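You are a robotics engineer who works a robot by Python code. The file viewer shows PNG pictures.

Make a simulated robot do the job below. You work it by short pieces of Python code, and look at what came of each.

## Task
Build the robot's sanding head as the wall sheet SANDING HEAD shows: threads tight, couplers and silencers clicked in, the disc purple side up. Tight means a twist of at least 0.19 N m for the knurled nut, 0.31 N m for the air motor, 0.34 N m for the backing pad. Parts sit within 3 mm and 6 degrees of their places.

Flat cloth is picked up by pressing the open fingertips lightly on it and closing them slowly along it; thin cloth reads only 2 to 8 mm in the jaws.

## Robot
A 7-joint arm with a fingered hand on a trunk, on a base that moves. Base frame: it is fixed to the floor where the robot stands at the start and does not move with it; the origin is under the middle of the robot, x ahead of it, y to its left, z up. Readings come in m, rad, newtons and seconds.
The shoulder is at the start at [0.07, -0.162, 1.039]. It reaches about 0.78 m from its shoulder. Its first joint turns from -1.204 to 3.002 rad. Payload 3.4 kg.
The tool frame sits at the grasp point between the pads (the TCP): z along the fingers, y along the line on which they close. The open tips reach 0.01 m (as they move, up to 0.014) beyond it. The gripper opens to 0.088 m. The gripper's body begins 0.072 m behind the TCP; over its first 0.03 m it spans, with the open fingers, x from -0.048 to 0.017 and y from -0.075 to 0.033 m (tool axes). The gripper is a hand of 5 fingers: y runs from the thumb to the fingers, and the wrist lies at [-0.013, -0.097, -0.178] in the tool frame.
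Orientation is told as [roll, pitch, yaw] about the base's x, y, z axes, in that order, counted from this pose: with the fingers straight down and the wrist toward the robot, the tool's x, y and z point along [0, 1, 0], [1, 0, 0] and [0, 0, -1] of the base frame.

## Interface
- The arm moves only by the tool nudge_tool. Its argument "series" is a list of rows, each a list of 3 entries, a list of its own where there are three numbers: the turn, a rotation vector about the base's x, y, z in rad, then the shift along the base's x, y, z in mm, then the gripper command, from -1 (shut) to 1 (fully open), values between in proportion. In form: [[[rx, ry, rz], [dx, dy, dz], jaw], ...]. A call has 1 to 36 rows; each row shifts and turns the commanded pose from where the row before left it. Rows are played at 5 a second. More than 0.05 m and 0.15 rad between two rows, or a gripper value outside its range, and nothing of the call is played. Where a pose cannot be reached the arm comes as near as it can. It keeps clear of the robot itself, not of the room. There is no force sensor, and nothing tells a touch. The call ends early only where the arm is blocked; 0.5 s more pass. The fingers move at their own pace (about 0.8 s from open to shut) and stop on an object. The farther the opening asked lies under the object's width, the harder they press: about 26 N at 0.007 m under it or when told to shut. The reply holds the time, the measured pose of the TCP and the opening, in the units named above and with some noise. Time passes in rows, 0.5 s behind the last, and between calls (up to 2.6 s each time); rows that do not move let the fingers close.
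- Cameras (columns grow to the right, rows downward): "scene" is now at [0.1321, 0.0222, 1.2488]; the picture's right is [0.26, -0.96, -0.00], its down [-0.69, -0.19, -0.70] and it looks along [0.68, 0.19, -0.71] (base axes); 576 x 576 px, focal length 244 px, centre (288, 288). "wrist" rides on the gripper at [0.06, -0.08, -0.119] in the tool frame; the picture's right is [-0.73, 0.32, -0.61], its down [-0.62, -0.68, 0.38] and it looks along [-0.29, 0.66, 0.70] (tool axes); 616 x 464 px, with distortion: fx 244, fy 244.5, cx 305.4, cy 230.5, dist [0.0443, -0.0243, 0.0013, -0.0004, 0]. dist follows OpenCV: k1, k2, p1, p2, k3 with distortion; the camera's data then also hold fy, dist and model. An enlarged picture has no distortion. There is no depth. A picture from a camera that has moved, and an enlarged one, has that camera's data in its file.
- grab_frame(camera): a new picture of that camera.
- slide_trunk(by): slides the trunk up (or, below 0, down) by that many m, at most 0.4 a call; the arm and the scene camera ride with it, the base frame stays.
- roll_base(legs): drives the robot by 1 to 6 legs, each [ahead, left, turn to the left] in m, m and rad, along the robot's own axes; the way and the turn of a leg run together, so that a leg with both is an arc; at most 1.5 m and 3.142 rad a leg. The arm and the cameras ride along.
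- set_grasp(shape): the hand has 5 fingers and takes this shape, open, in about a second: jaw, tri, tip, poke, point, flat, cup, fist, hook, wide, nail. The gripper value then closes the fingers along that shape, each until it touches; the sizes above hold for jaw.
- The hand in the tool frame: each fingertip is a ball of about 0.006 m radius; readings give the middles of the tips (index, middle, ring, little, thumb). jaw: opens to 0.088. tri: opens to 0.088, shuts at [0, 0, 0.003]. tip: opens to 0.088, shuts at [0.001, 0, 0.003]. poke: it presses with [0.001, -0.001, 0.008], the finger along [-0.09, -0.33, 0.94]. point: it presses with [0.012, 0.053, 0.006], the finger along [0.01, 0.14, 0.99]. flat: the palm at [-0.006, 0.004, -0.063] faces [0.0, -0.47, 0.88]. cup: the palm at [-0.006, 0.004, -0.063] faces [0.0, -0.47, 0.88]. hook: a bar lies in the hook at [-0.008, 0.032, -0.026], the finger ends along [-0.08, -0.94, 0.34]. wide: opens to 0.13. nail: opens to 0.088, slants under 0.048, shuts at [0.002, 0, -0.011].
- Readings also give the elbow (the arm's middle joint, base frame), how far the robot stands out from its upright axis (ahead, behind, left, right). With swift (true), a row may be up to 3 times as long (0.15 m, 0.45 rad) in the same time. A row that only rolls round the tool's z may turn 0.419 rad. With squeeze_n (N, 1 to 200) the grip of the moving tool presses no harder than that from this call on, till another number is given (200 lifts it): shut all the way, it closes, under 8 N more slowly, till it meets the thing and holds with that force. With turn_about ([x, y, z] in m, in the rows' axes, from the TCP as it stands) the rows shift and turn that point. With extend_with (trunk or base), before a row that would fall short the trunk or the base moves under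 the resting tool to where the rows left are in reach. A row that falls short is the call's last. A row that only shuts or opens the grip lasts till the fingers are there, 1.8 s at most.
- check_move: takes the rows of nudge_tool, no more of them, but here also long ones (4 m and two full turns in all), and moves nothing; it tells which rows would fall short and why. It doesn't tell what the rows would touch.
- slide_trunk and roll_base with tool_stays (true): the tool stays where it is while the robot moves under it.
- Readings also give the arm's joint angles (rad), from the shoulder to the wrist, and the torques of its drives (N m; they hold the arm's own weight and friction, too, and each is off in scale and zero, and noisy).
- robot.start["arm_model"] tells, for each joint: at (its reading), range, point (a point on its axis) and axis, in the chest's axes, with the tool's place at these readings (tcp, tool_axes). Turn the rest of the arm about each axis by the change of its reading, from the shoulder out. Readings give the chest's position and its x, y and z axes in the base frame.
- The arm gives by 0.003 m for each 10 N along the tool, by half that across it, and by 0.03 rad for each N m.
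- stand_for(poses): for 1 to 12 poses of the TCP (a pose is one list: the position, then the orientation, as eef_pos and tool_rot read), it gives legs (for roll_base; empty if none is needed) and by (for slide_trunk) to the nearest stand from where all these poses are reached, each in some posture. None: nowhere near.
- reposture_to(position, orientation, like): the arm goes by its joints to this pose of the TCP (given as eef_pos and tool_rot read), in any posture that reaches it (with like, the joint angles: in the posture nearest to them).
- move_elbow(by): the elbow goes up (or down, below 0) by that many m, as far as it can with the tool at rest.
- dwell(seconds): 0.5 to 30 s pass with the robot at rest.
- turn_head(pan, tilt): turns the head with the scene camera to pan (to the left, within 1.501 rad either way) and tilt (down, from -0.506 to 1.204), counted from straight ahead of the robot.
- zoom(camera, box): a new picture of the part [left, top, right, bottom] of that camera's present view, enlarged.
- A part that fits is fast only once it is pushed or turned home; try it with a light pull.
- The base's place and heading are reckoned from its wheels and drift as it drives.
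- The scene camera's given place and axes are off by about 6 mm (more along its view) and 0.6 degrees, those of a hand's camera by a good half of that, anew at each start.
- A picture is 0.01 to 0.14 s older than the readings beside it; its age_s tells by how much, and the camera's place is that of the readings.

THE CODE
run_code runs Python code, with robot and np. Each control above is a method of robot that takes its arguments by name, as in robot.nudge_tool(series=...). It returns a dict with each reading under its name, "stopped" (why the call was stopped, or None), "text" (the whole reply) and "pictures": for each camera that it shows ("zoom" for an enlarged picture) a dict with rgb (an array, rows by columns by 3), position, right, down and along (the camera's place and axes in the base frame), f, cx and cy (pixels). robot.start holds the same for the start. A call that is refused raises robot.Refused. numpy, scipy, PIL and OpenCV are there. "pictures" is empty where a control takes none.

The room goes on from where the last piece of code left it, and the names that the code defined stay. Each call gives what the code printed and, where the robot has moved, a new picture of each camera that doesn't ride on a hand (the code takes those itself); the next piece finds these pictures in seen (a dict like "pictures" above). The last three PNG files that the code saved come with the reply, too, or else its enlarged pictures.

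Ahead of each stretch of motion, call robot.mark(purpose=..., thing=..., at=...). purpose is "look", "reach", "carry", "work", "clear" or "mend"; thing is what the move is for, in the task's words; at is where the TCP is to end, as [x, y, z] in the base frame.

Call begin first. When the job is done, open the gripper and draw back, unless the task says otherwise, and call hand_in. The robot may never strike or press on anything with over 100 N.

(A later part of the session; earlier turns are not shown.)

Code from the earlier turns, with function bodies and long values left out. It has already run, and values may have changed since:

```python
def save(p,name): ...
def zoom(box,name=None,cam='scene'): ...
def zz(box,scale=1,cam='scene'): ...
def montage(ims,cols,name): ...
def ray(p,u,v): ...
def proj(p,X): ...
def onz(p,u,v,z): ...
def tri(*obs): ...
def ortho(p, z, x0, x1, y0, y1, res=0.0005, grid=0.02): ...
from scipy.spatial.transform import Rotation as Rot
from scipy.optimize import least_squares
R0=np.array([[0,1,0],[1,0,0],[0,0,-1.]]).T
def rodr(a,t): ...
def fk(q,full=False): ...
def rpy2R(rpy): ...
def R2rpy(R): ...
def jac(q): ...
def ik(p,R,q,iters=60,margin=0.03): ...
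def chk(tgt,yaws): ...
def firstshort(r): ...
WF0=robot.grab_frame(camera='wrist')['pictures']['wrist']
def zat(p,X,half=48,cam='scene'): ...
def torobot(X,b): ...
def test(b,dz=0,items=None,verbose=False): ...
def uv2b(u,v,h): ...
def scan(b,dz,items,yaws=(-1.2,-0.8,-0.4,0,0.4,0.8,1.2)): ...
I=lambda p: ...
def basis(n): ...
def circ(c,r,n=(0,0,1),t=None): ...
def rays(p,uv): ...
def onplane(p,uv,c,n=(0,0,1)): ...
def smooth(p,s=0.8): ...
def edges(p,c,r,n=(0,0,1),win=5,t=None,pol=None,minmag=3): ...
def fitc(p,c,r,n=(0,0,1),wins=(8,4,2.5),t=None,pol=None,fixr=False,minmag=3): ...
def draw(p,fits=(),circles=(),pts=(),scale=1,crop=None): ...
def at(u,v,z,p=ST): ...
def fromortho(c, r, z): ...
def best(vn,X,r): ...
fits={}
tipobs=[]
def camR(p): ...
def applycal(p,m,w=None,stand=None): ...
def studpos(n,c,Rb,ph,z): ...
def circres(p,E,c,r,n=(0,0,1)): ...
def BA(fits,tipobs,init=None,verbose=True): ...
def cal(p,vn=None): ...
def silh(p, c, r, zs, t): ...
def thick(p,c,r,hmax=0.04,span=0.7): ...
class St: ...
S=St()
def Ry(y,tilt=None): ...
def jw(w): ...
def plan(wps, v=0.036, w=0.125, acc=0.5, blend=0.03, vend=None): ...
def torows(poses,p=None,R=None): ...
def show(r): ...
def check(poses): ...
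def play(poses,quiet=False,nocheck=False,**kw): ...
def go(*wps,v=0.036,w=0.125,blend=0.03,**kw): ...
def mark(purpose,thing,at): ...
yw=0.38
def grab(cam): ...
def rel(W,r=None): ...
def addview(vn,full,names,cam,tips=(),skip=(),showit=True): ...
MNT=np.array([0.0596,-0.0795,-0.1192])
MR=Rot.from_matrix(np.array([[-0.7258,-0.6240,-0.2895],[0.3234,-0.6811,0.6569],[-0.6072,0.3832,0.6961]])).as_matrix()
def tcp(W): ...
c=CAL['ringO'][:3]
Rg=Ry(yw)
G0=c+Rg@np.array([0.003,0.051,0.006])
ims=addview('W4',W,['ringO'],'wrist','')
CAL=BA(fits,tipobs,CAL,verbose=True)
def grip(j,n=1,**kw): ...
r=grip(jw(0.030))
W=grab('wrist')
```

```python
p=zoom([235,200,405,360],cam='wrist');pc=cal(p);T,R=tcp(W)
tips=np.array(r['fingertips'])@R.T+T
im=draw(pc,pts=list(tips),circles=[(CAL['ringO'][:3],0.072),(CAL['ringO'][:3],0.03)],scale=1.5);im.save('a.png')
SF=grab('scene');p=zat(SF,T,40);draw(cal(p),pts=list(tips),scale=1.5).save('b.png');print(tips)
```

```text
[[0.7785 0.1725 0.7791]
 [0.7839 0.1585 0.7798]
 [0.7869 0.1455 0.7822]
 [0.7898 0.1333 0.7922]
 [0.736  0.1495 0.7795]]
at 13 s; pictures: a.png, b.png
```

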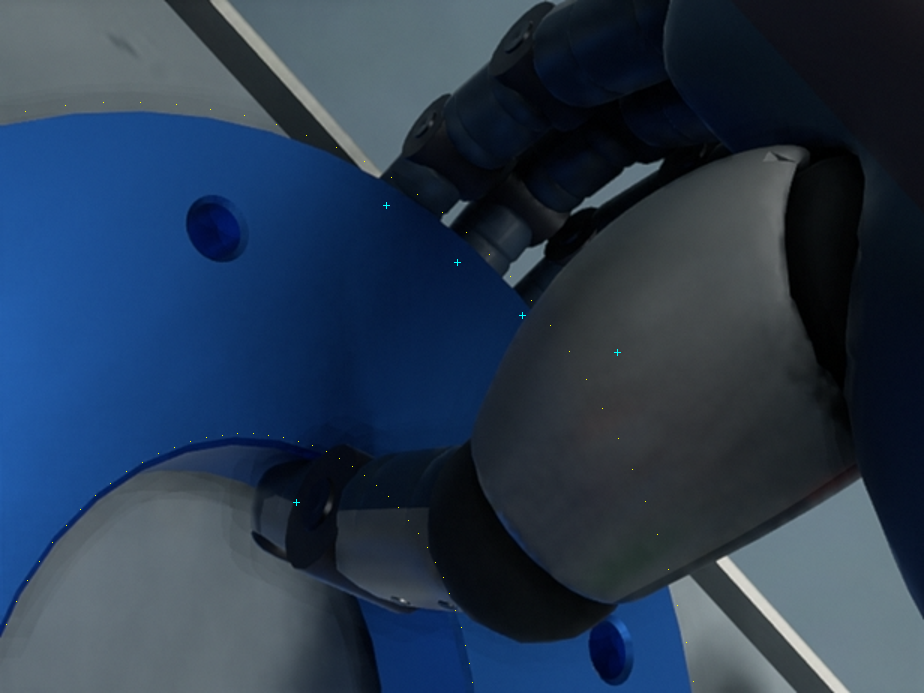

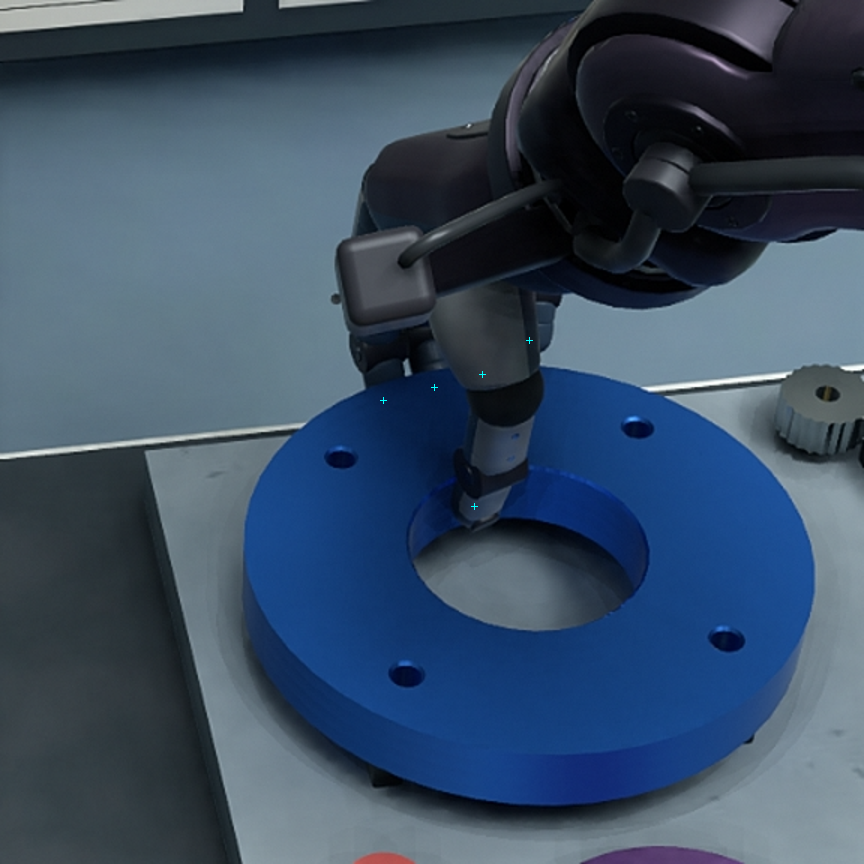

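```python
Cf=CAL['flange'][:3].copy()
mark('carry','blue ring',[Cf[0]+0.051,Cf[1]+0.005,0.80])
S.j=jw(0.022)
r=go((S.p+[0,0,0.035],),v=0.015);print(r['fingertips'])
W=grab('wrist');save(W,'a.png');print(tcp(W)[0]-S.p,rel(W)[0])
SF=grab('scene');p=zat(SF,S.p-[0.04,0.02,0],48);save(p,'b.png')
```

```text
t 14.1 pos [0.7596 0.1602 0.8179] rot [0.003, -0.003, 0.38] w 0.028 | err mm [ 0.5 -0.3 -0.1] mrad [ 4. -2.  0.] stopped None
   q [1.798, 0.644, -2.152, 1.29, -1.651, 0.632, -2.499] tq [12.11, -2.41, 7.86, -2.84, -0.25, -0.61, 0.01] chest z 1.0382
[[0.0043, 0.0223, 0.0041], [-0.0084, 0.022, 0.0044], [-0.0229, 0.0195, 0.0004], [-0.0352, 0.0154, -0.0099], [-0.0008, -0.027, 0.0032]]
[ 0.0011 -0.0009  0.0007] [ 0.0585 -0.0792 -0.1201]
at 14 s; pictures: scene, a.png, b.png
```

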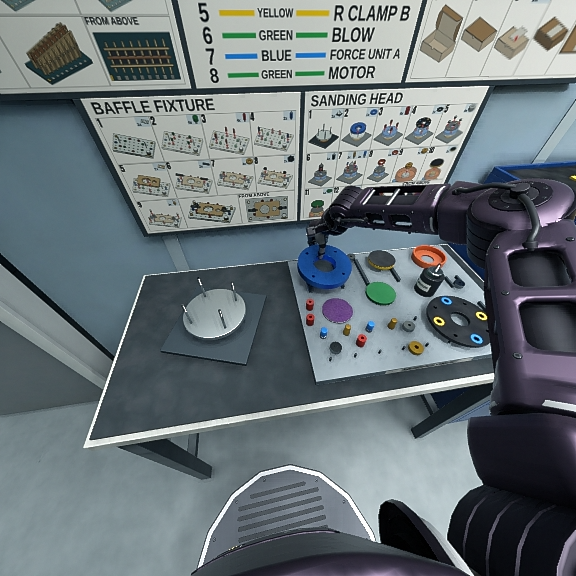

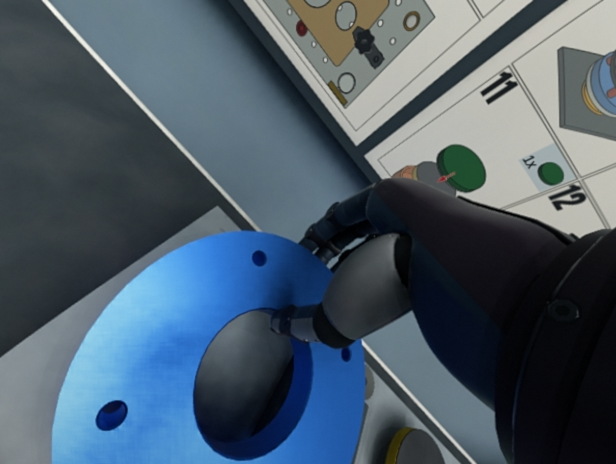

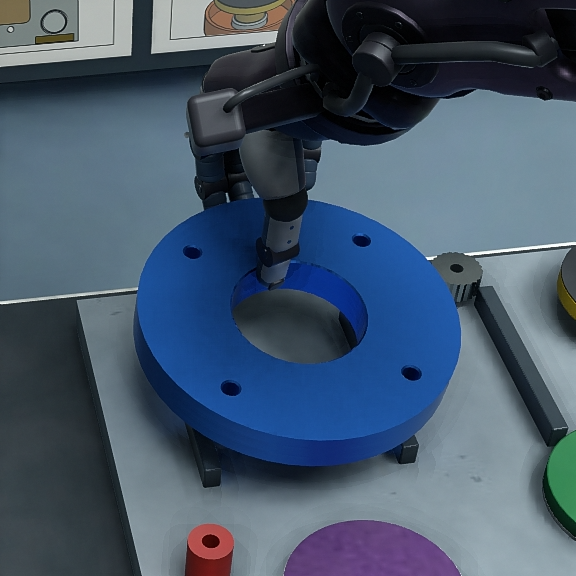

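```python
def fitbody(pics,circs,t,R,wins=(12,6,3,2),dof=(0,1,2,3,4,5),prior=None,verbose=True):
    # circs: (centre in body, radius, pol, nsamples[, maxwin]); pose: X=R@x+t
    t=np.array(t,float);R=R.copy();dof=list(dof)
    for w in wins:
        obs=[]
        for p in pics:
            for cc in circs:
                c,r,pol,ns=cc[:4];k=p['f']/np.linalg.norm(R@c+t-p['position'])
                if len(cc)>4 and w>cc[4]:continue
                tt=np.linspace(0,2*np.pi,ns,endpoint=False) if np.isscalar(ns) else ns
                E=edges(p,R@np.array(c)+t,r,R[:,2],min(w,max(2,0.7*r*k)),tt,pol)
                if len(E):obs.append((p,np.array(c,float),r,E))
        def pose(v):
            x=np.zeros(6);x[dof]=v;return t+x[:3],Rot.from_rotvec(x[3:]).as_matrix()@R
        def f(v):
            t1,R1=pose(v);return np.concatenate([circres(p,E,R1@c+t1,r,R1[:,2]) for p,c,r,E in obs]+[v/np.array([.02]*3+[.3]*3)[dof]])
        s=least_squares(f,np.zeros(len(dof)),loss='cauchy',f_scale=max(0.6,w/5),x_scale=np.array([1e-3]*3+[1e-2]*3)[dof])
        t,R=pose(s.x)
    res=s.fun[:-len(dof)];inl=np.abs(res)<1.5
    if verbose:print('fit t',t,'tilt deg',np.round(np.degrees(R[:2,2]),2),'yaw',round(float(np.degrees(np.arctan2(R[1,0],R[0,0]))),2),'rms',round(float(np.sqrt(np.mean(res[inl]**2))),2),'n',inl.sum(),'/',len(res))
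    return t,R
def showbody(pics,circs,t,R,name,scale=1,extra=(),pts=()):
    montage([draw(p,circles=[(R@np.array(c[0])+t,c[1],R[:,2]) for c in circs]+list(extra),pts=pts,scale=scale) for p in pics],2,name)
RB=0.0567
HOLE=[np.array([RB*np.cos(a),RB*np.sin(a),0]) for a in np.arange(4)*np.pi/2]
RING=[(np.zeros(3),0.0719,None,160)]+[(h,0.0041,None,24,6) for h in HOLE]
Rz=lambda a:rodr([0,0,1],a)
pW=cal(zoom([30,170,420,464],cam='wrist'));pS=cal(zat(SF,S.p-[0.04,0.02,0],48))
Rt=Rot.from_rotvec(Rz(yw)@[0,-0.14,0]).as_matrix()
t_,R_=fitbody([pS,pW],RING,S.p+Rt@(Rz(yw)@[-0.053,-0.003,0.006]),Rt@Rz(np.radians(56.4)),wins=(25,14,6,3,2))
showbody([pS,pW],RING+[(np.zeros(3),0.031)],t_,R_,'a.png',1.2)
```

```text
fit t [0.7112 0.1366 0.8149] tilt deg [-6.19 -3.96] yaw 56.71 rms 0.49 n 363 / 375
at 14 s; pictures: a.png
```

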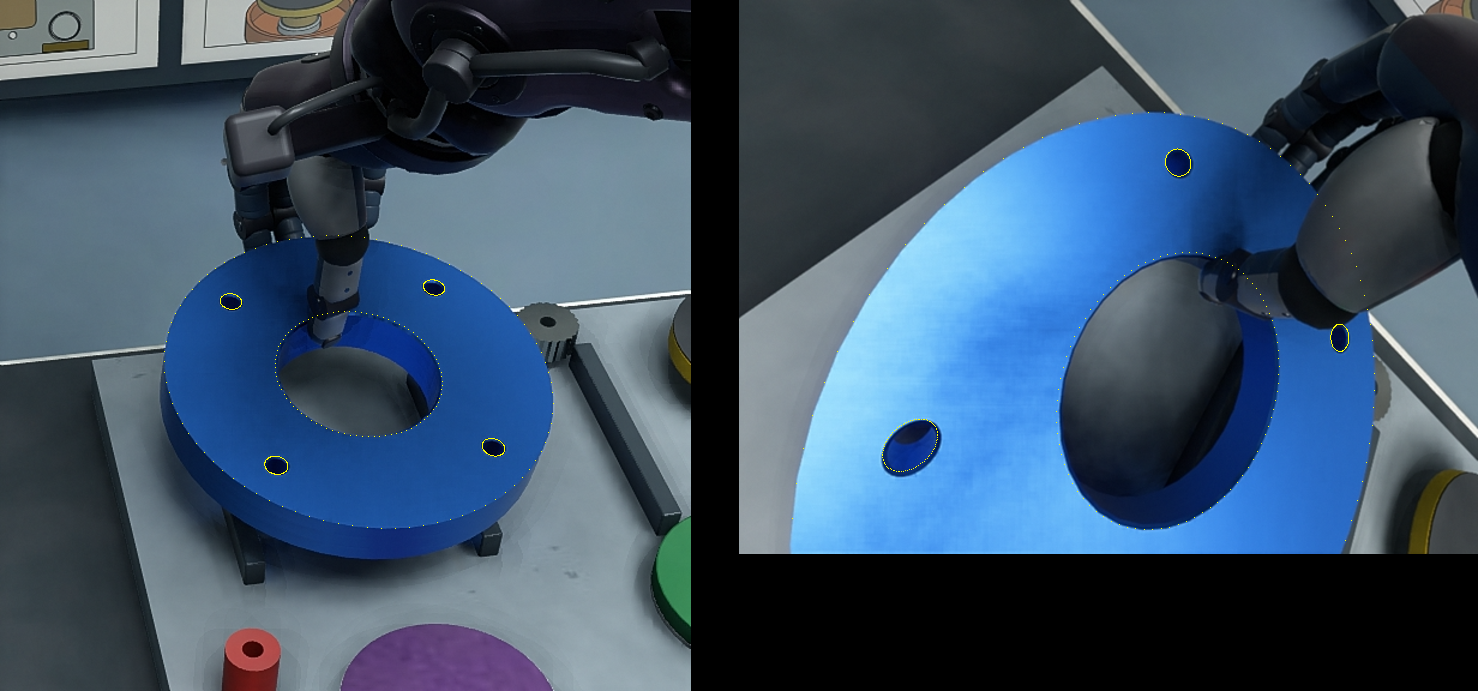

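```python
RING=[(np.zeros(3),0.0719,None,160)]+[(h,0.0046,(1,1,1),24,6) for h in HOLE]
def ringnow(t,R,wins=(12,6,3,2),name='a.png'):
    W=grab('wrist');SF=grab('scene')
    pW=cal(zoom([30,170,420,464],cam='wrist'));pS=cal(zat(SF,t,56))
    t,R=fitbody([pS,pW],RING,t,R,wins=wins);T,Rt=tcp(W)
    print(' in hand',Rt.T@(t-T),'normal',Rt.T@R[:,2],'tcp',T)
    if name:showbody([pS,pW],RING,t,R,name,1.2)
    return t,R,Rt.T@(t-T),Rt.T@R,pS,pW
o=ringnow(t_,R_,name=None)
r=robot.dwell(seconds=1.0);show(r);print(r['fingertips'])
o=ringnow(*o[:2])
```

```text
fit t [0.7112 0.1365 0.815 ] tilt deg [-6.18 -4.06] yaw 56.93 rms 0.48 n 365 / 373
 in hand [-0.0032 -0.0541  0.0035] normal [-0.0213 -0.1231 -0.9922] tcp [0.7602 0.1596 0.8187]
t 15.1 pos [0.7595 0.1605 0.819 ] rot [0.003, -0.003, 0.38] w 0.0257 | err mm [ 0.4 -0.   1. ] mrad [ 4. -2.  0.] stopped None
   q [1.799, 0.646, -2.152, 1.293, -1.653, 0.634, -2.499] tq [12.52, -1.73, 7.58, -2.24, -0.26, -0.58, 0.04] chest z 1.0382
[[0.0043, 0.0223, 0.0041], [-0.0095, 0.0218, 0.0038], [-0.0229, 0.0195, 0.0004], [-0.0352, 0.0154, -0.0099], [-0.0002, -0.0253, 0.0033]]
fit t [0.7117 0.1366 0.8131] tilt deg [-7.34 -3.75] yaw 55.86 rms 0.72 n 346 / 366
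 in hand [-0.0023 -0.0534  0.0052] normal [-0.0103 -0.14   -0.9901] tcp [0.7604 0.1586 0.8185]
at 15 s; pictures: scene, a.png
```

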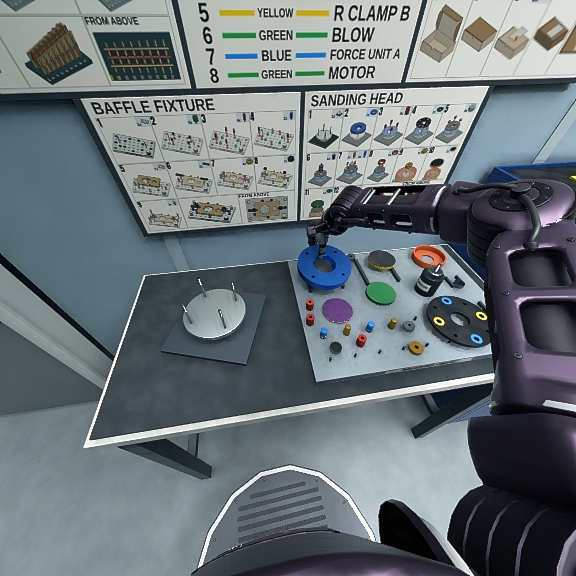

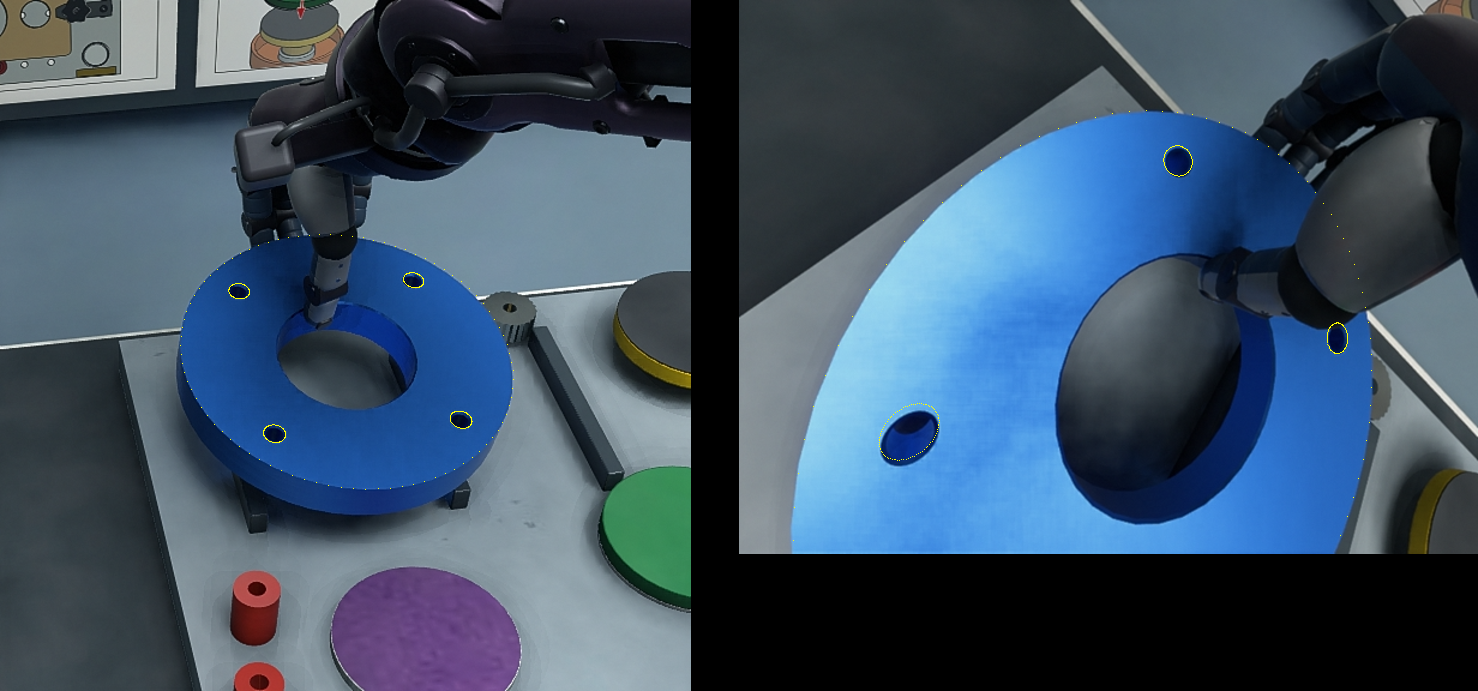

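```python
RING=[(np.zeros(3),0.0719,None,160)]+[(h,0.0046,(1,1,1),32,10) for h in HOLE]
o=ringnow(*o[:2],wins=(10,10,6,6,3,2),name=None)
r=robot.dwell(seconds=1.0);show(r);print(r['fingertips'])
o=ringnow(*o[:2],wins=(10,10,6,6,3,2))
```

```text
fit t [0.7116 0.1366 0.8131] tilt deg [-7.34 -3.78] yaw 55.87 rms 0.7 n 379 / 395
 in hand [-0.0024 -0.0535  0.0052] normal [-0.0108 -0.1402 -0.9901] tcp [0.7604 0.1586 0.8185]
t 16.1 pos [0.7595 0.1605 0.819 ] rot [0.003, -0.003, 0.38] w 0.0271 | err mm [ 0.4 -0.   1. ] mrad [ 4. -2.  0.] stopped None
   q [1.799, 0.646, -2.152, 1.293, -1.653, 0.634, -2.499] tq [12.63, -1.58, 7.41, -2.54, -0.28, -0.57, 0.02] chest z 1.0382
[[0.0043, 0.0223, 0.0041], [-0.0089, 0.022, 0.0041], [-0.0231, 0.0194, -0.0002], [-0.0352, 0.0154, -0.0099], [-0.0002, -0.0253, 0.0033]]
fit t [0.7118 0.1365 0.8128] tilt deg [-7.45 -4.01] yaw 55.97 rms 0.71 n 375 / 392
 in hand [-0.0025 -0.0534  0.0055] normal [-0.0138 -0.1433 -0.9896] tcp [0.7604 0.1586 0.8185]
at 16 s; pictures: scene, a.png
```

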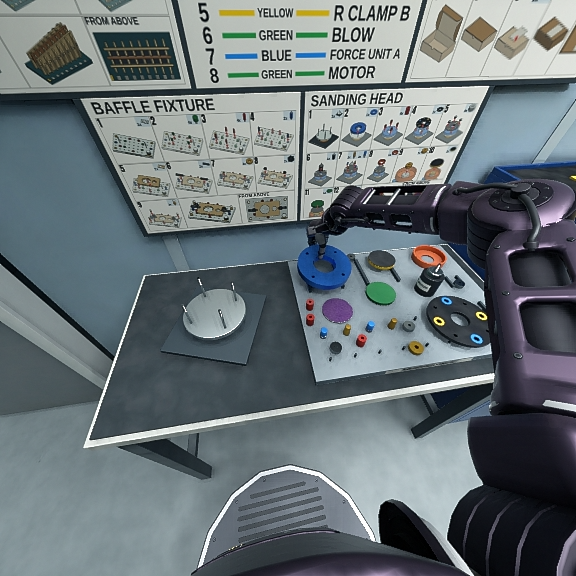

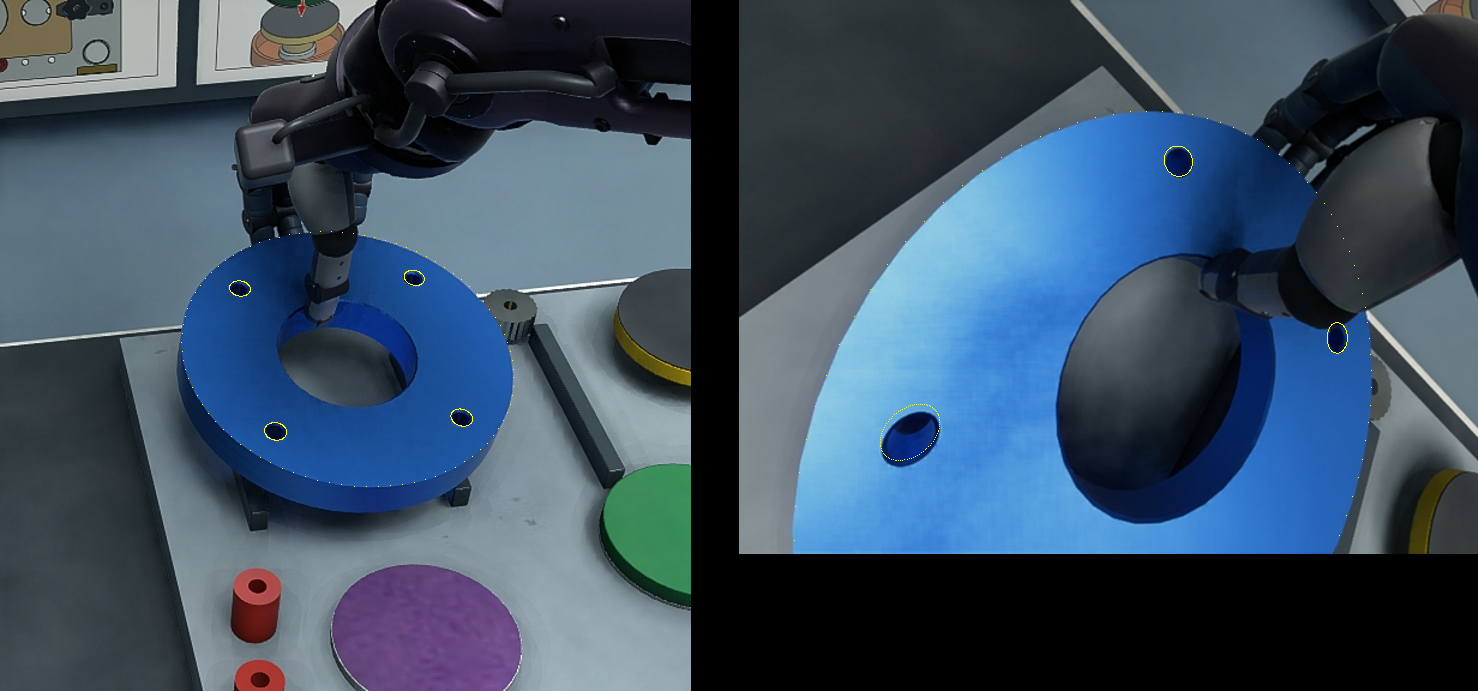

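```python
t1,R1=fitbody([o[5]],RING,o[0],o[1],wins=(8,6,3,2))
T,Rt=tcp(grab('wrist'));hin=Rt.T@(t1-T);Rin=Rt.T@R1;print(hin,Rin[:,2])
def handfor(t,R,hin,Rin):
    Rh=R@Rin.T;return np.array(t)-Rh@hin,Rh
ph=CAL['stud'][1];zt=CAL['stud'][2]
tgt=np.r_[Cf[:2],zt+0.018+0.012]
P,Rh=handfor(tgt,Rz(ph),hin,Rin);print(P,R2rpy(Rh))
Rmid=Rot.from_rotvec(0.4*Rot.from_matrix(Rh@S.R.T).as_rotvec()).as_matrix()@S.R
poses=plan([(S.p+[-0.02,0.02,0.075],Rmid),(P+[0.02,-0.04,0.015],Rh),(P,)],v=0.028)
print(check(poses+[(P-[0,0,0.08],Rh,S.j)]))
r=play(poses);print(r['fingertips'])
o=ringnow(tgt,Rz(ph),wins=(20,14,10,6,3,2))
```

```text
fit t [0.7115 0.136  0.8134] tilt deg [-7.27 -4.57] yaw 56.45 rms 0.51 n 170 / 175
[-0.0028 -0.0538  0.0049] [-0.0241 -0.1442 -0.9893]
[0.6159 0.4072 0.8787] [-0.0243  0.1447  0.0635]
None
t 20.0 pos [0.6178 0.4052 0.8791] rot [-0.022, 0.144, 0.064] w 0.0223 | err mm [ 1.9 -2.   0.4] mrad [ 2. -1.  0.] stopped None
   q [1.93, 0.012, -2.033, 1.292, -1.607, 1.187, -1.677] tq [10.22, 2.37, 4.46, -2.01, -0.46, -0.06, 0.05] chest z 1.0393
[[0.0058, 0.0175, 0.0041], [-0.0088, 0.0174, 0.0031], [-0.0225, 0.0167, -0.0003], [-0.0351, 0.0193, -0.0099], [-0.0003, -0.0176, 0.002]]
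fit t [0.5623 0.3985 0.8795] tilt deg [-2.61 -7.38] yaw 37.79 rms 0.63 n 37 / 45
 in hand [-0.0052 -0.0539  0.0079] normal [-0.1459 -0.1945 -0.97  ] tcp [0.6164 0.4073 0.8795]
at 20 s; pictures: scene, a.png
```

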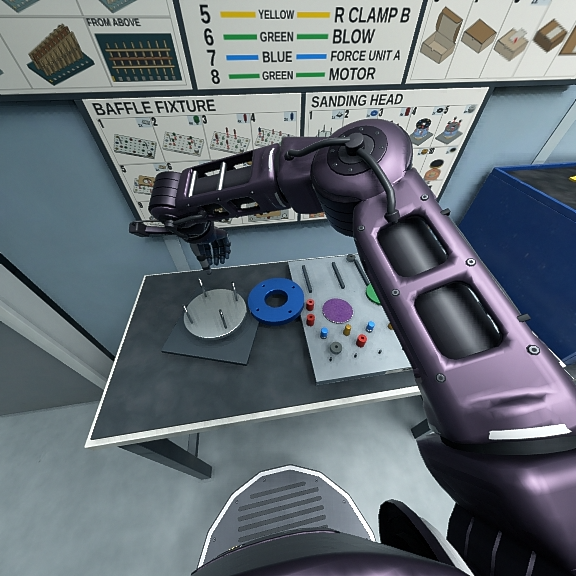

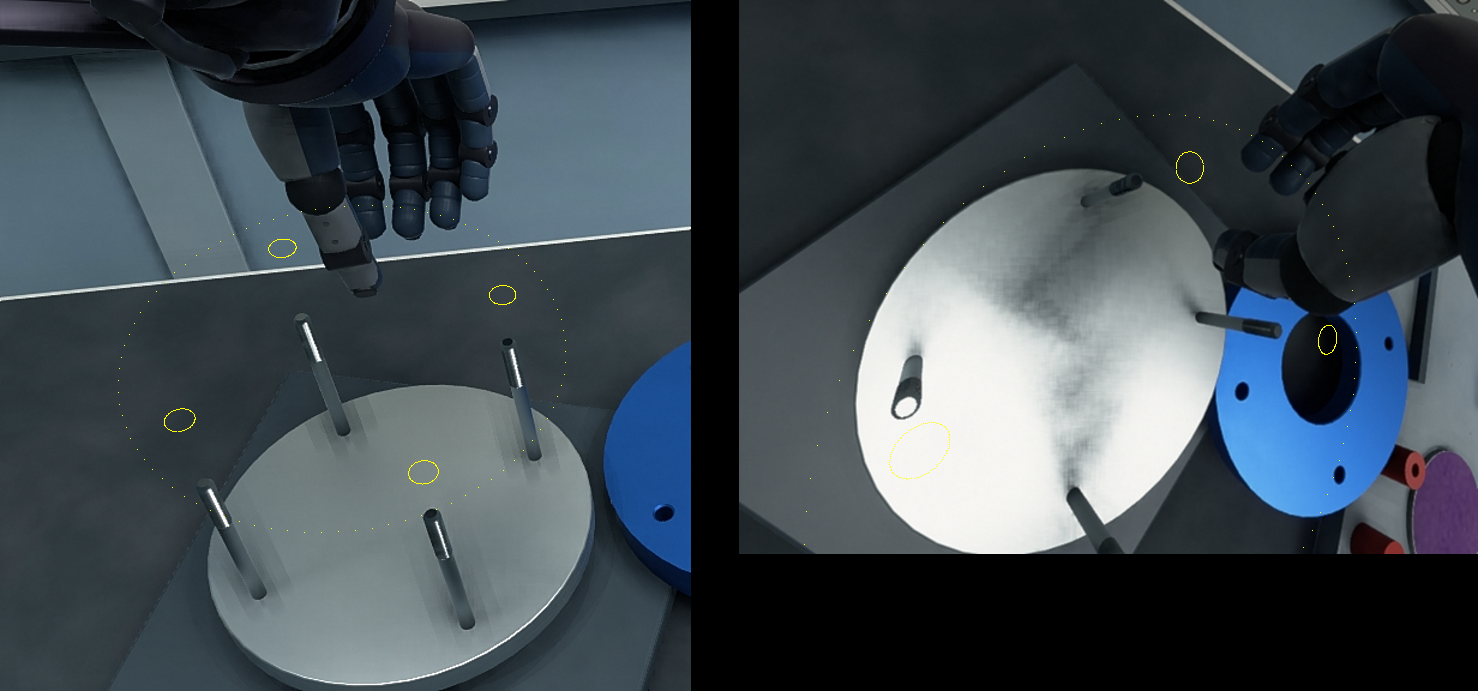

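```python
SF=grab('scene');W=grab('wrist');save(W,'c.png')
pS=cal(zat(SF,[0.62,0.24,0.77],48));pW=cal(zoom([320,280,450,464],cam='wrist'))
c0=tri((pS,*proj(pS,onz(cal(SF),276,299,0.775))[0]),(pW,*proj(pW,onz(cal(W),377,372,0.775))[0]))[0];print(c0)
montage([I(pS),I(pW)],2,'a.png')
ims=addview('S5',SF,['flange','sp1','sp2','sp3','purple'],'scene');montage(ims,5,'b.png')
```

```text
[0.6158 0.255  0.8029]
flange [0.06 0.04 0.  ] 1.0006 0.25 86
sp1 [0.07 0.14 0.  ] 0.9986 0.2 87
sp2 [0.06 0.16 0.  ] 0.9976 0.27 85
sp3 [0.07 0.13 0.  ] 0.9996 0.15 84
purple [0.03 0.18 0.  ] 1.0008 0.47 81
at 20 s; pictures: c.png, a.png, b.png
```

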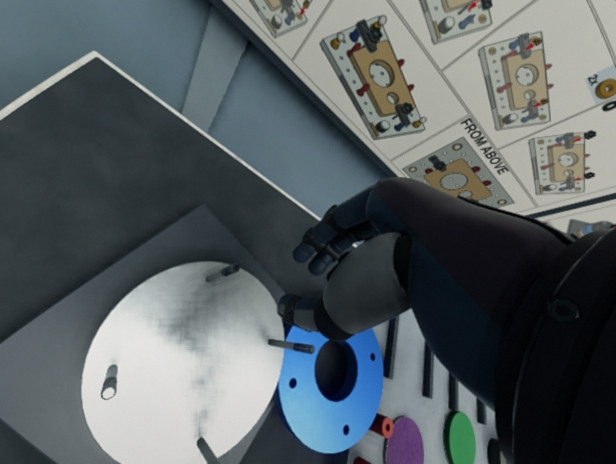

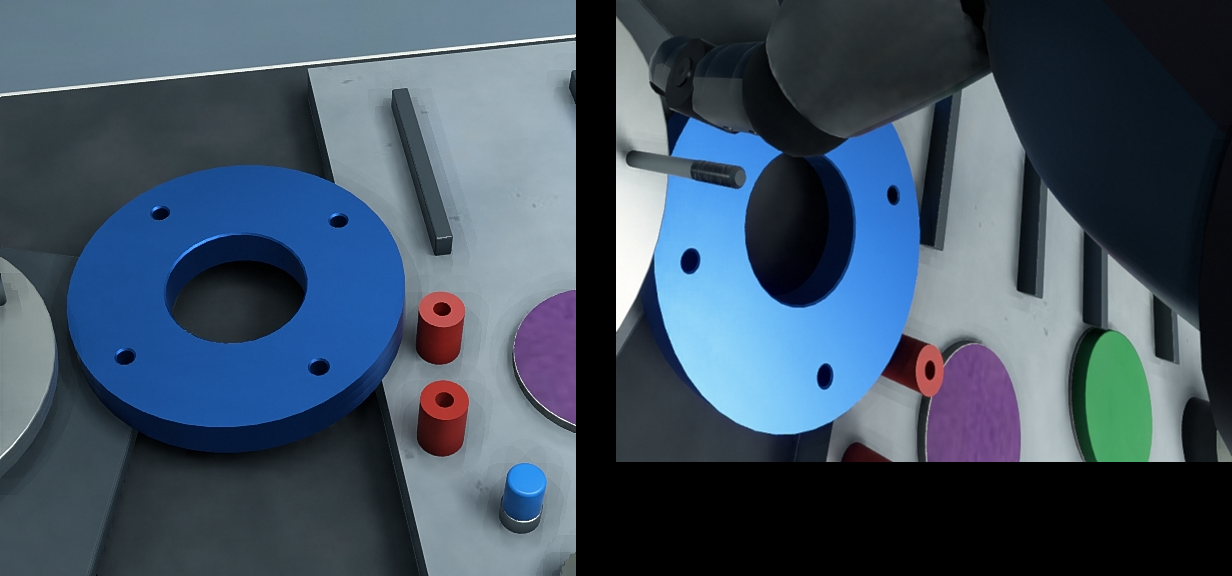

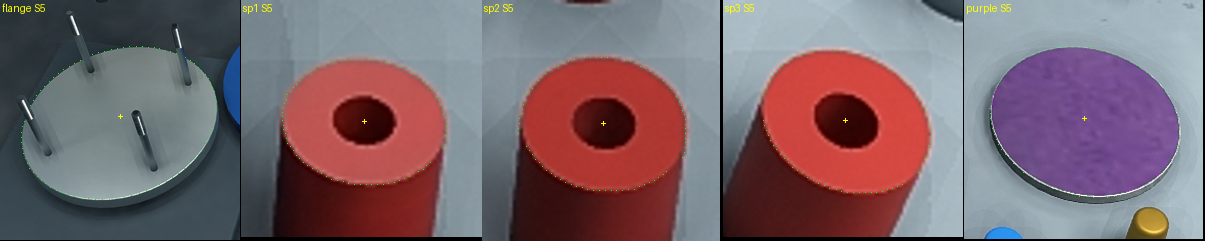

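```python
c0=onz(pS,236,288,0.772);h0=onz(pS,339,220,0.775);a0=np.arctan2(*(h0-c0)[1::-1]);print(c0,a0)
tR,RR=fitbody([pS],RING,c0,Rz(a0),wins=(14,10,6,3,2))
tR,RR=fitbody([pS,pW],RING,tR,RR,wins=(10,6,3,2))
showbody([pS,pW],RING,tR,RR,'a.png',1.1)
del fits['W3','ringO'] if False else None
```

```text
Traceback (most recent call last):
  File "code33", line 6
    del fits['W3','ringO'] if False else None
        ^^^^^^^^^^^^^^^^^^^^^^^^^^^^^^^^^^^^^
SyntaxError: cannot delete conditional expression
at 20 s; pictures: none, as the robot has not moved
```

```python
c0=onz(pS,236,288,0.772);h0=onz(pS,339,220,0.775);a0=np.arctan2(*(h0-c0)[1::-1]);print(c0,a0)
tR,RR=fitbody([pS],RING,c0,Rz(a0),wins=(14,10,6,3,2))
tR,RR=fitbody([pS,pW],RING,tR,RR,wins=(10,6,3,2))
showbody([pS,pW],RING,tR,RR,'a.png',1.1)
ims=addview('W5',W,['flange','purple','green'],'wrist','LRF');montage(ims,6,'b.png')
for l in S.log: print(l['clock'],l['width'],l['joint torques'],l['joint angles'])
p=zat(SF,S.p+[0,0,0.02],30);save(p,'c.png')
```

```text
[0.6205 0.2618 0.772 ] -0.835544912440059
fit t [0.6205 0.2622 0.7736] tilt deg [-0.75  3.51] yaw -48.94 rms 0.4 n 252 / 253
fit t [0.6204 0.2623 0.7729] tilt deg [0.01 2.64] yaw -49.24 rms 0.71 n 290 / 314
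flange [-0.87  1.38  0.  ] 0.9938 0.32 80
purple [-1.71  2.59  0.  ] 0.9977 0.32 46
green [-2.08  3.54  0.  ] 0.9907 0.26 68
L [-0.09 -0.39  0.  ] 0.002 0.13 90
R [-0.56  0.02  0.  ] 0.0019 0.49 79
F [-0.8  -0.11  0.  ] 0.0029 0.37 48
6.5 0.077 [7.58, 1.51, 4.44, -3.36, -0.47, 0.06, -0.03] [2.423, 0.209, -2.026, 1.969, -1.538, 1.079, -1.477]
9.5 0.0635 [10.28, -1.25, 5.84, -1.87, -0.26, -0.34, 0.01] [1.826, 0.665, -2.126, 1.292, -1.618, 0.675, -2.548]
11.2 0.0625 [10.62, -1.32, 5.62, -1.75, -0.23, -0.37, -0.05] [1.716, 0.634, -2.147, 1.264, -1.723, 0.578, -2.454]
12.6 0.0304 [11.44, -1.69, 6.45, -1.5, -0.11, -0.4, 0.07] [1.716, 0.634, -2.147, 1.262, -1.721, 0.579, -2.459]
14.1 0.028 [12.11, -2.41, 7.86, -2.84, -0.25, -0.61, 0.01] [1.798, 0.644, -2.152, 1.29, -1.651, 0.632, -2.499]
20.0 0.0223 [10.22, 2.37, 4.46, -2.01, -0.46, -0.06, 0.05] [1.93, 0.012, -2.033, 1.292, -1.607, 1.187, -1.677]
at 20 s; pictures: a.png, b.png, c.png
```

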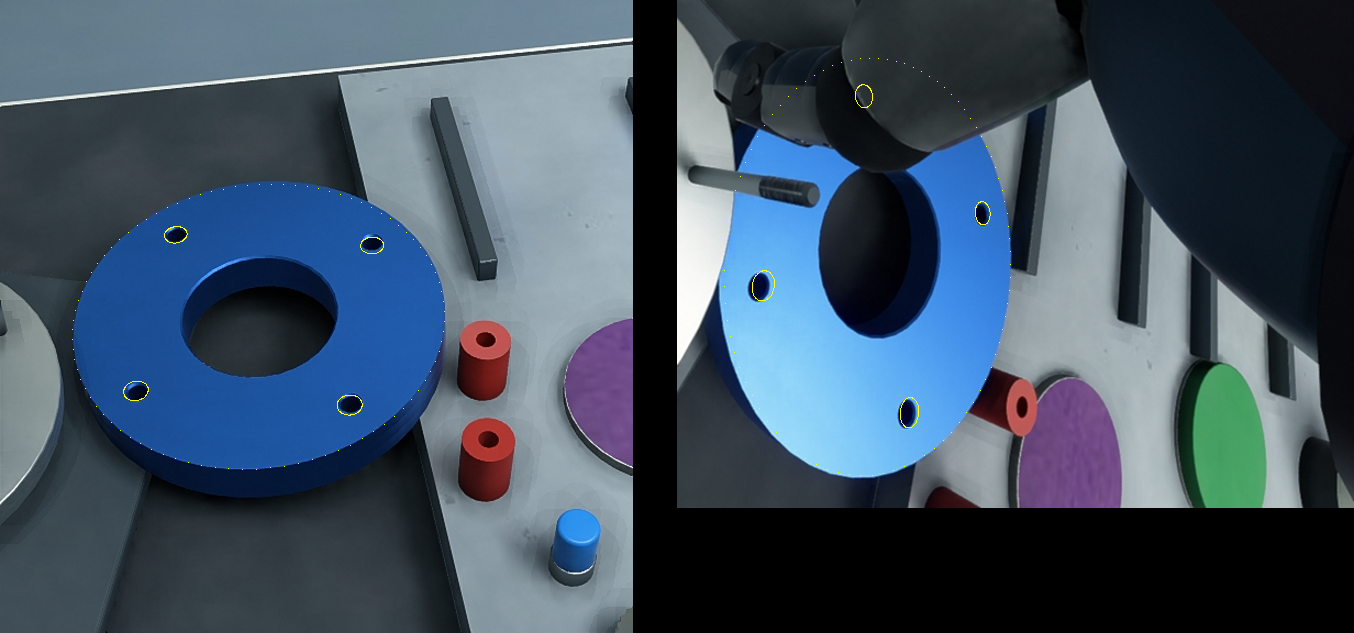

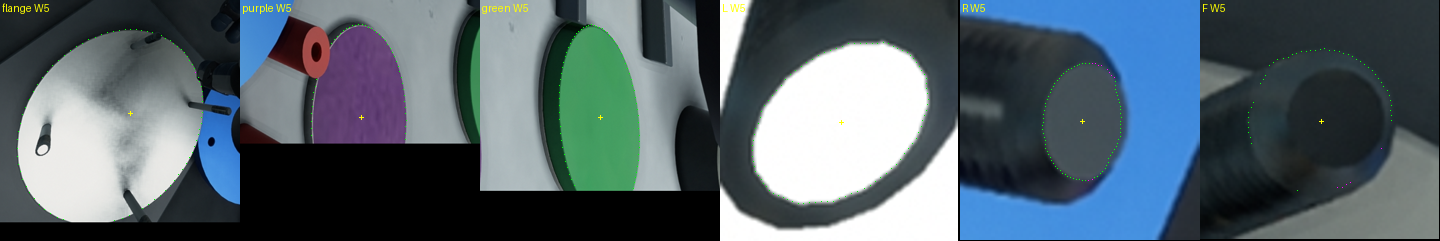

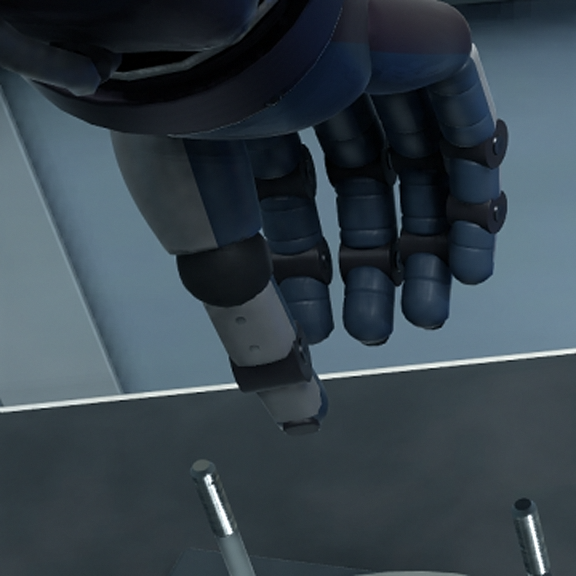

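```python
tipobs=[t for t in tipobs if not(t[0]=='W5' and t[1]=='F')]
tR,RR=fitbody([pS],RING,tR,RR,wins=(6,3,2))
mark('mend','blue ring, slipped on the way: pick it up again',tR+[0.051,0.005,-0.014])
r=robot.set_grasp(shape='tri');S.j=1.0;print(r['text'])
W=grab('wrist');save(W,'a.png');SF=grab('scene');p=zat(SF,S.p+[0,0,0.03],36);save(p,'b.png')
# table and plate heights
pS=cal(zat(SF,[0.62,0.24,0.77],48));save(pS,'c.png')
```

```text
fit t [0.6205 0.2622 0.7736] tilt deg [-0.75  3.51] yaw -48.94 rms 0.4 n 252 / 253
clock: 20.9
eef_pos: [0.6179, 0.4051, 0.8791]
tool_rot: [-0.022, 0.144, 0.064]
width: 0.0822
shape: tri
fingertips: [[0.0072, 0.0485, 0.0036], [-0.0072, 0.0486, 0.0038], [-0.0208, -0.0066, -0.0438], [-0.0308, -0.0078, -0.0483], [-0.0003, -0.0497, 0.0004]]
joint angles: [1.93, 0.012, -2.033, 1.292, -1.607, 1.187, -1.677]
joint torques: [10.46, 1.44, 4.74, -2.3, -0.43, -0.03, -0.03]
elbow: [0.4649, 0.1526, 1.1359]
trunk travel left (down, up): [-0.525, 0.415]
robot x, y, heading: [0.0821, 0.2055, 0.235]
stands out: [0.636, 0.261, 0.261, 0.261]
chest position: [0.0817, 0.2019, 1.0393]
chest axes: [[0.9721, 0.2345, -0.0011], [-0.2345, 0.9721, 0.0006], [0.0013, -0.0003, 1.0]]
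head pan, tilt: [-0.201, 0.822]
at 21 s; pictures: scene, a.png, b.png, c.png
```

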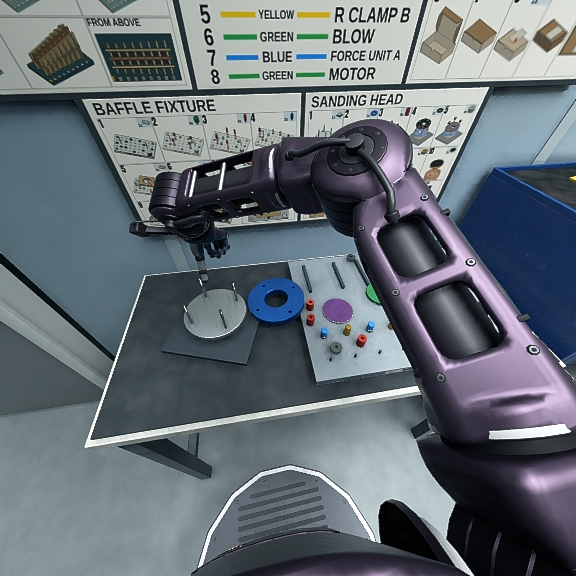

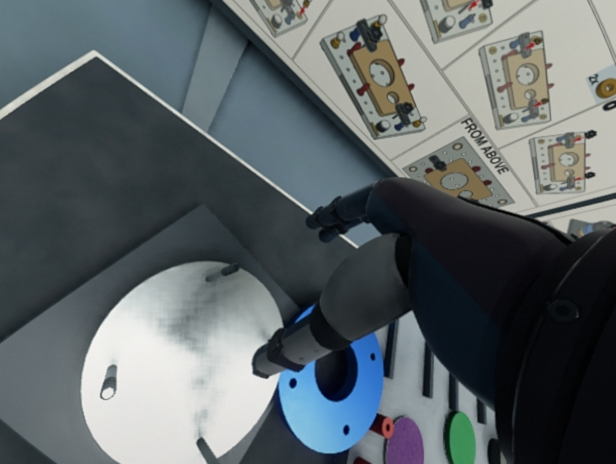

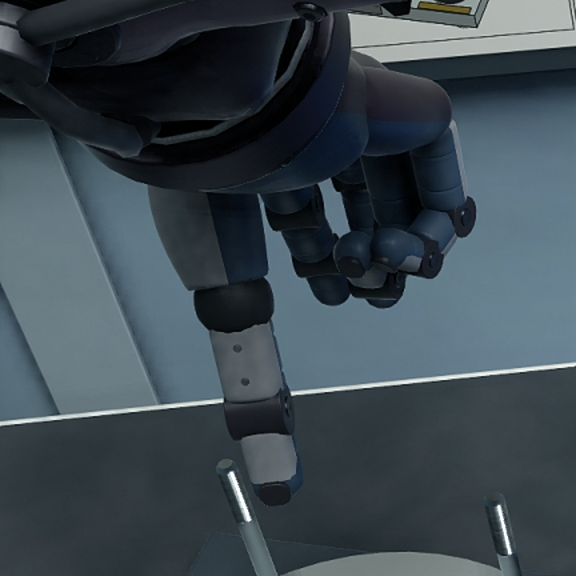

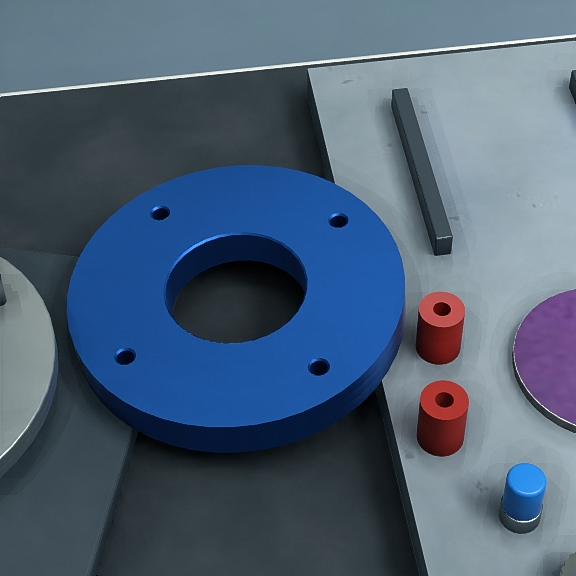

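```python
yw=np.radians(41.06-30)
n=RR[:,2];Rn=Rot.from_rotvec(np.cross([0,0,1],n)).as_matrix()
Rg=Rn@Rz(yw)@rodr([0,1,0],-0.10)@R0
G=tR-Rg@np.array([0.0,-0.0495,-0.0195]);print(G,R2rpy(Rg))
for nm,x in (('thumb',[0,-0.036,0.002]),('index',[0.007,0.036,0.003]),('middle',[-0.007,0.036,0.003]),('cam',[0.06,-0.08,-0.119])):print(nm,G+Rg@x)
mark('mend','blue ring, slipped on the way: pick it up again',G)
go(([0.66,0.30,0.872],Rg,jw(0.064)),(G+[0,0,0.045],Rg,jw(0.060)),(G,),v=0.026,blend=0.02)
W=grab('wrist');print(tcp(W)[0]-S.p,S.last['fingertips'])
pW=cal(zoom([30,170,420,464],cam='wrist'));t1,R1=fitbody([pW],RING,tR,RR,wins=(12,8,6,3,2));T,Rt=tcp(W);print(Rt.T@(t1-T),Rt.T@R1[:,2])
showbody([pW],RING,t1,R1,'a.png',1.2)
SF=grab('scene');save(zat(SF,S.p-[0.02,0,-0.02],48),'b.png')
```

```text
[0.671  0.2711 0.7593] [-0.063  -0.1009  0.1994]
thumb [0.6361 0.2639 0.7536]
index [0.7051 0.2849 0.7595]
middle [0.7077 0.2712 0.7603]
cam [0.5682 0.3191 0.8656]
t 23.8 pos [0.6713 0.2707 0.7592] rot [-0.057, -0.101, 0.196] w 0.0627 | err mm [ 0.3 -0.4 -0.1] mrad [ 6.  1. -3.] stopped None
   q [1.733, 0.398, -2.218, 1.651, -2.361, 0.962, -1.408] tq [9.95, -0.69, 5.17, -1.24, -0.52, 0.11, 0.03] chest z 1.0391
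[ 0.0005 -0.0016 -0.0009] [[0.0066, 0.0353, 0.003], [-0.0068, 0.036, 0.0027], [-0.021, -0.0066, -0.046], [-0.0306, -0.0068, -0.0516], [-0.0002, -0.0374, 0.0028]]
fit t [0.6208 0.2621 0.7725] tilt deg [-0.67  3.56] yaw -49.04 rms 0.44 n 155 / 159
[ 0.0015 -0.0495 -0.0192] [ 0.0058  0.0995 -0.995 ]
at 24 s; pictures: scene, a.png, b.png
```

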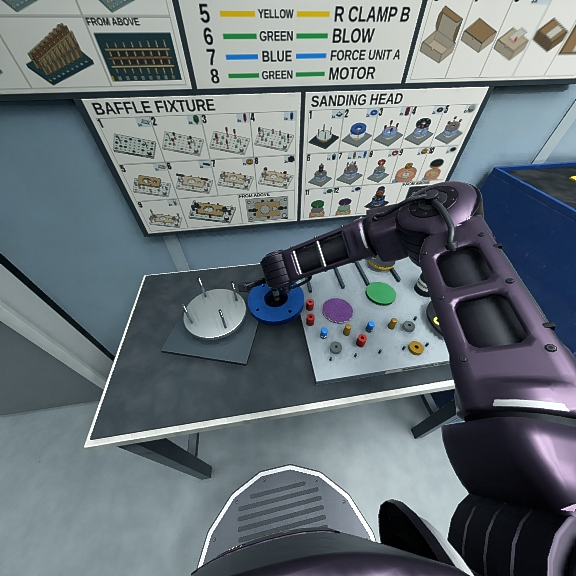

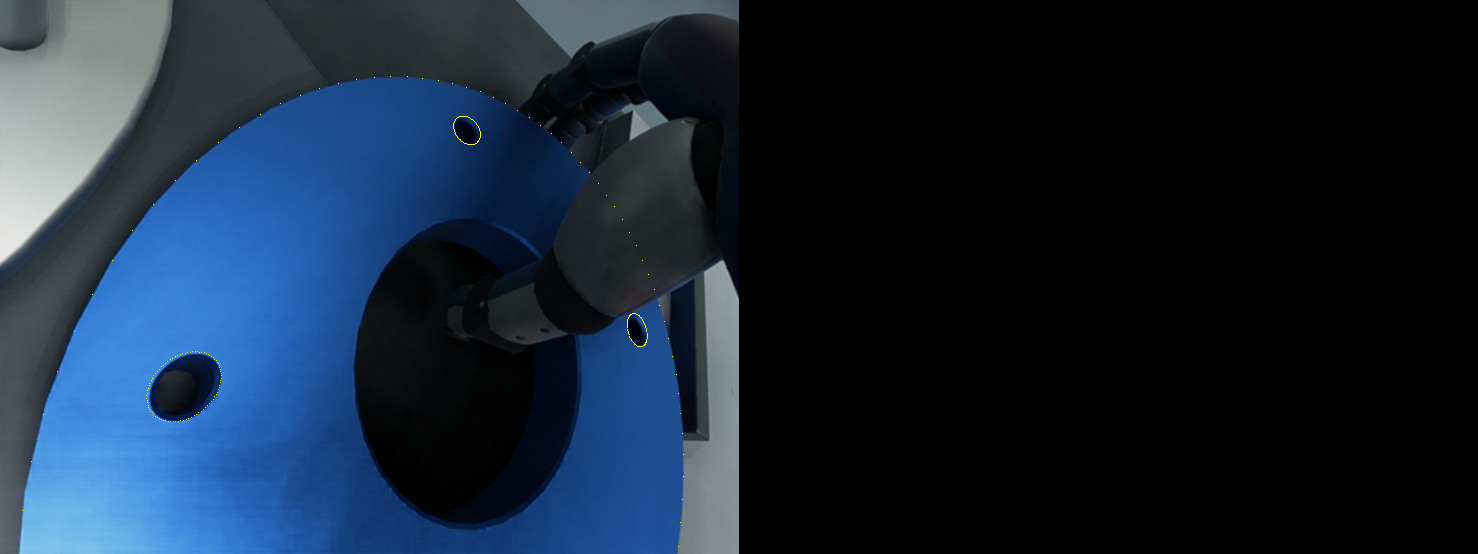

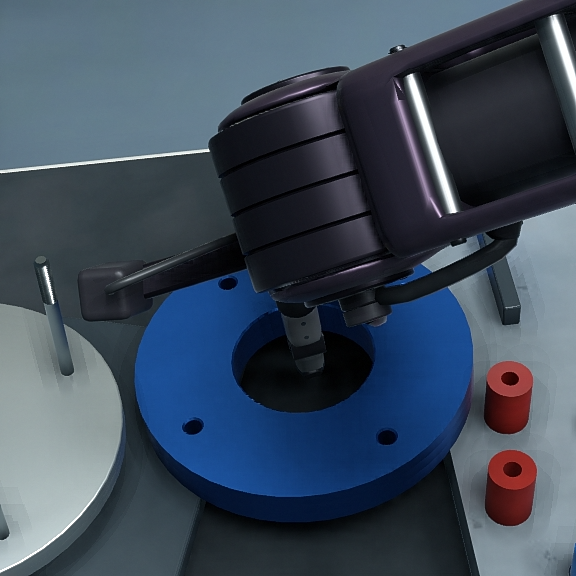

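```python
def ringW(hin,Rin,wins=(14,10,6,3,2),name=None):
    W=grab('wrist');T,Rt=tcp(W);pW=cal(zoom([20,150,440,464],cam='wrist'))
    t1,R1=fitbody([pW],RING,T+Rt@hin,Rt@Rin,wins=wins);hin,Rin=Rt.T@(t1-T),Rt.T@R1
    print('  in hand',hin,'normal',Rin[:,2],'top at thumb',(hin[2]-Rin[1,2]/Rin[2,2]*0.03).round(4),'at rim',(hin[2]-Rin[1,2]/Rin[2,2]*0.072).round(4))
    if name:showbody([pW],RING,t1,R1,name,1.2)
    return hin,Rin
hin,Rin=Rt.T@(t1-T),Rt.T@R1
r=grip(-1);print(r['fingertips']);hin,Rin=ringW(hin,Rin,name='a.png')
r=go((S.p+[0,0,0.025],),v=0.008);print(r['fingertips']);hin,Rin=ringW(hin,Rin,wins=(25,14,10,6,3,2),name='b.png')
```

```text
t 26.2 pos [0.6714 0.271  0.7593] rot [-0.058, -0.102, 0.197] w 0.0324 | err mm [ 0.4 -0.1  0. ] mrad [ 5. -0. -2.] stopped None
   q [1.733, 0.398, -2.218, 1.653, -2.365, 0.963, -1.407] tq [11.32, -0.7, 6.95, -1.26, -0.67, 0.24, 0.08] chest z 1.0391
[[0.0071, 0.0226, 0.0034], [-0.0078, 0.023, 0.0025], [-0.0213, -0.0059, -0.0518], [-0.0292, -0.0054, -0.0558], [0.0008, -0.025, 0.0021]]
fit t [0.6202 0.2622 0.7737] tilt deg [-1.07  3.62] yaw -49.09 rms 0.51 n 163 / 167
  in hand [ 0.0014 -0.0501 -0.0204] normal [ 0.0082  0.0948 -0.9955] top at thumb -0.0175 at rim -0.0135
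t 28.3 pos [0.6716 0.2708 0.7845] rot [-0.063, -0.103, 0.195] w 0.0284 | err mm [ 0.6 -0.3  0.2] mrad [ 0. -2. -4.] stopped None
   q [1.792, 0.408, -2.204, 1.686, -2.306, 0.988, -1.445] tq [11.72, 0.06, 7.16, -1.43, -0.79, 0.23, 0.13] chest z 1.0394
[[0.0071, 0.0218, 0.0035], [-0.0082, 0.0221, 0.0031], [-0.0206, -0.0038, -0.0553], [-0.0313, -0.0043, -0.0591], [-0.0003, -0.0249, 0.0037]]
fit t [0.6184 0.259  0.7886] tilt deg [-9.49  4.08] yaw -47.72 rms 0.5 n 175 / 182
  in hand [-0.0006 -0.0536 -0.0109] normal [ 0.0387 -0.0446 -0.9983] top at thumb -0.0122 at rim -0.0141
at 28 s; pictures: scene, a.png, b.png
```

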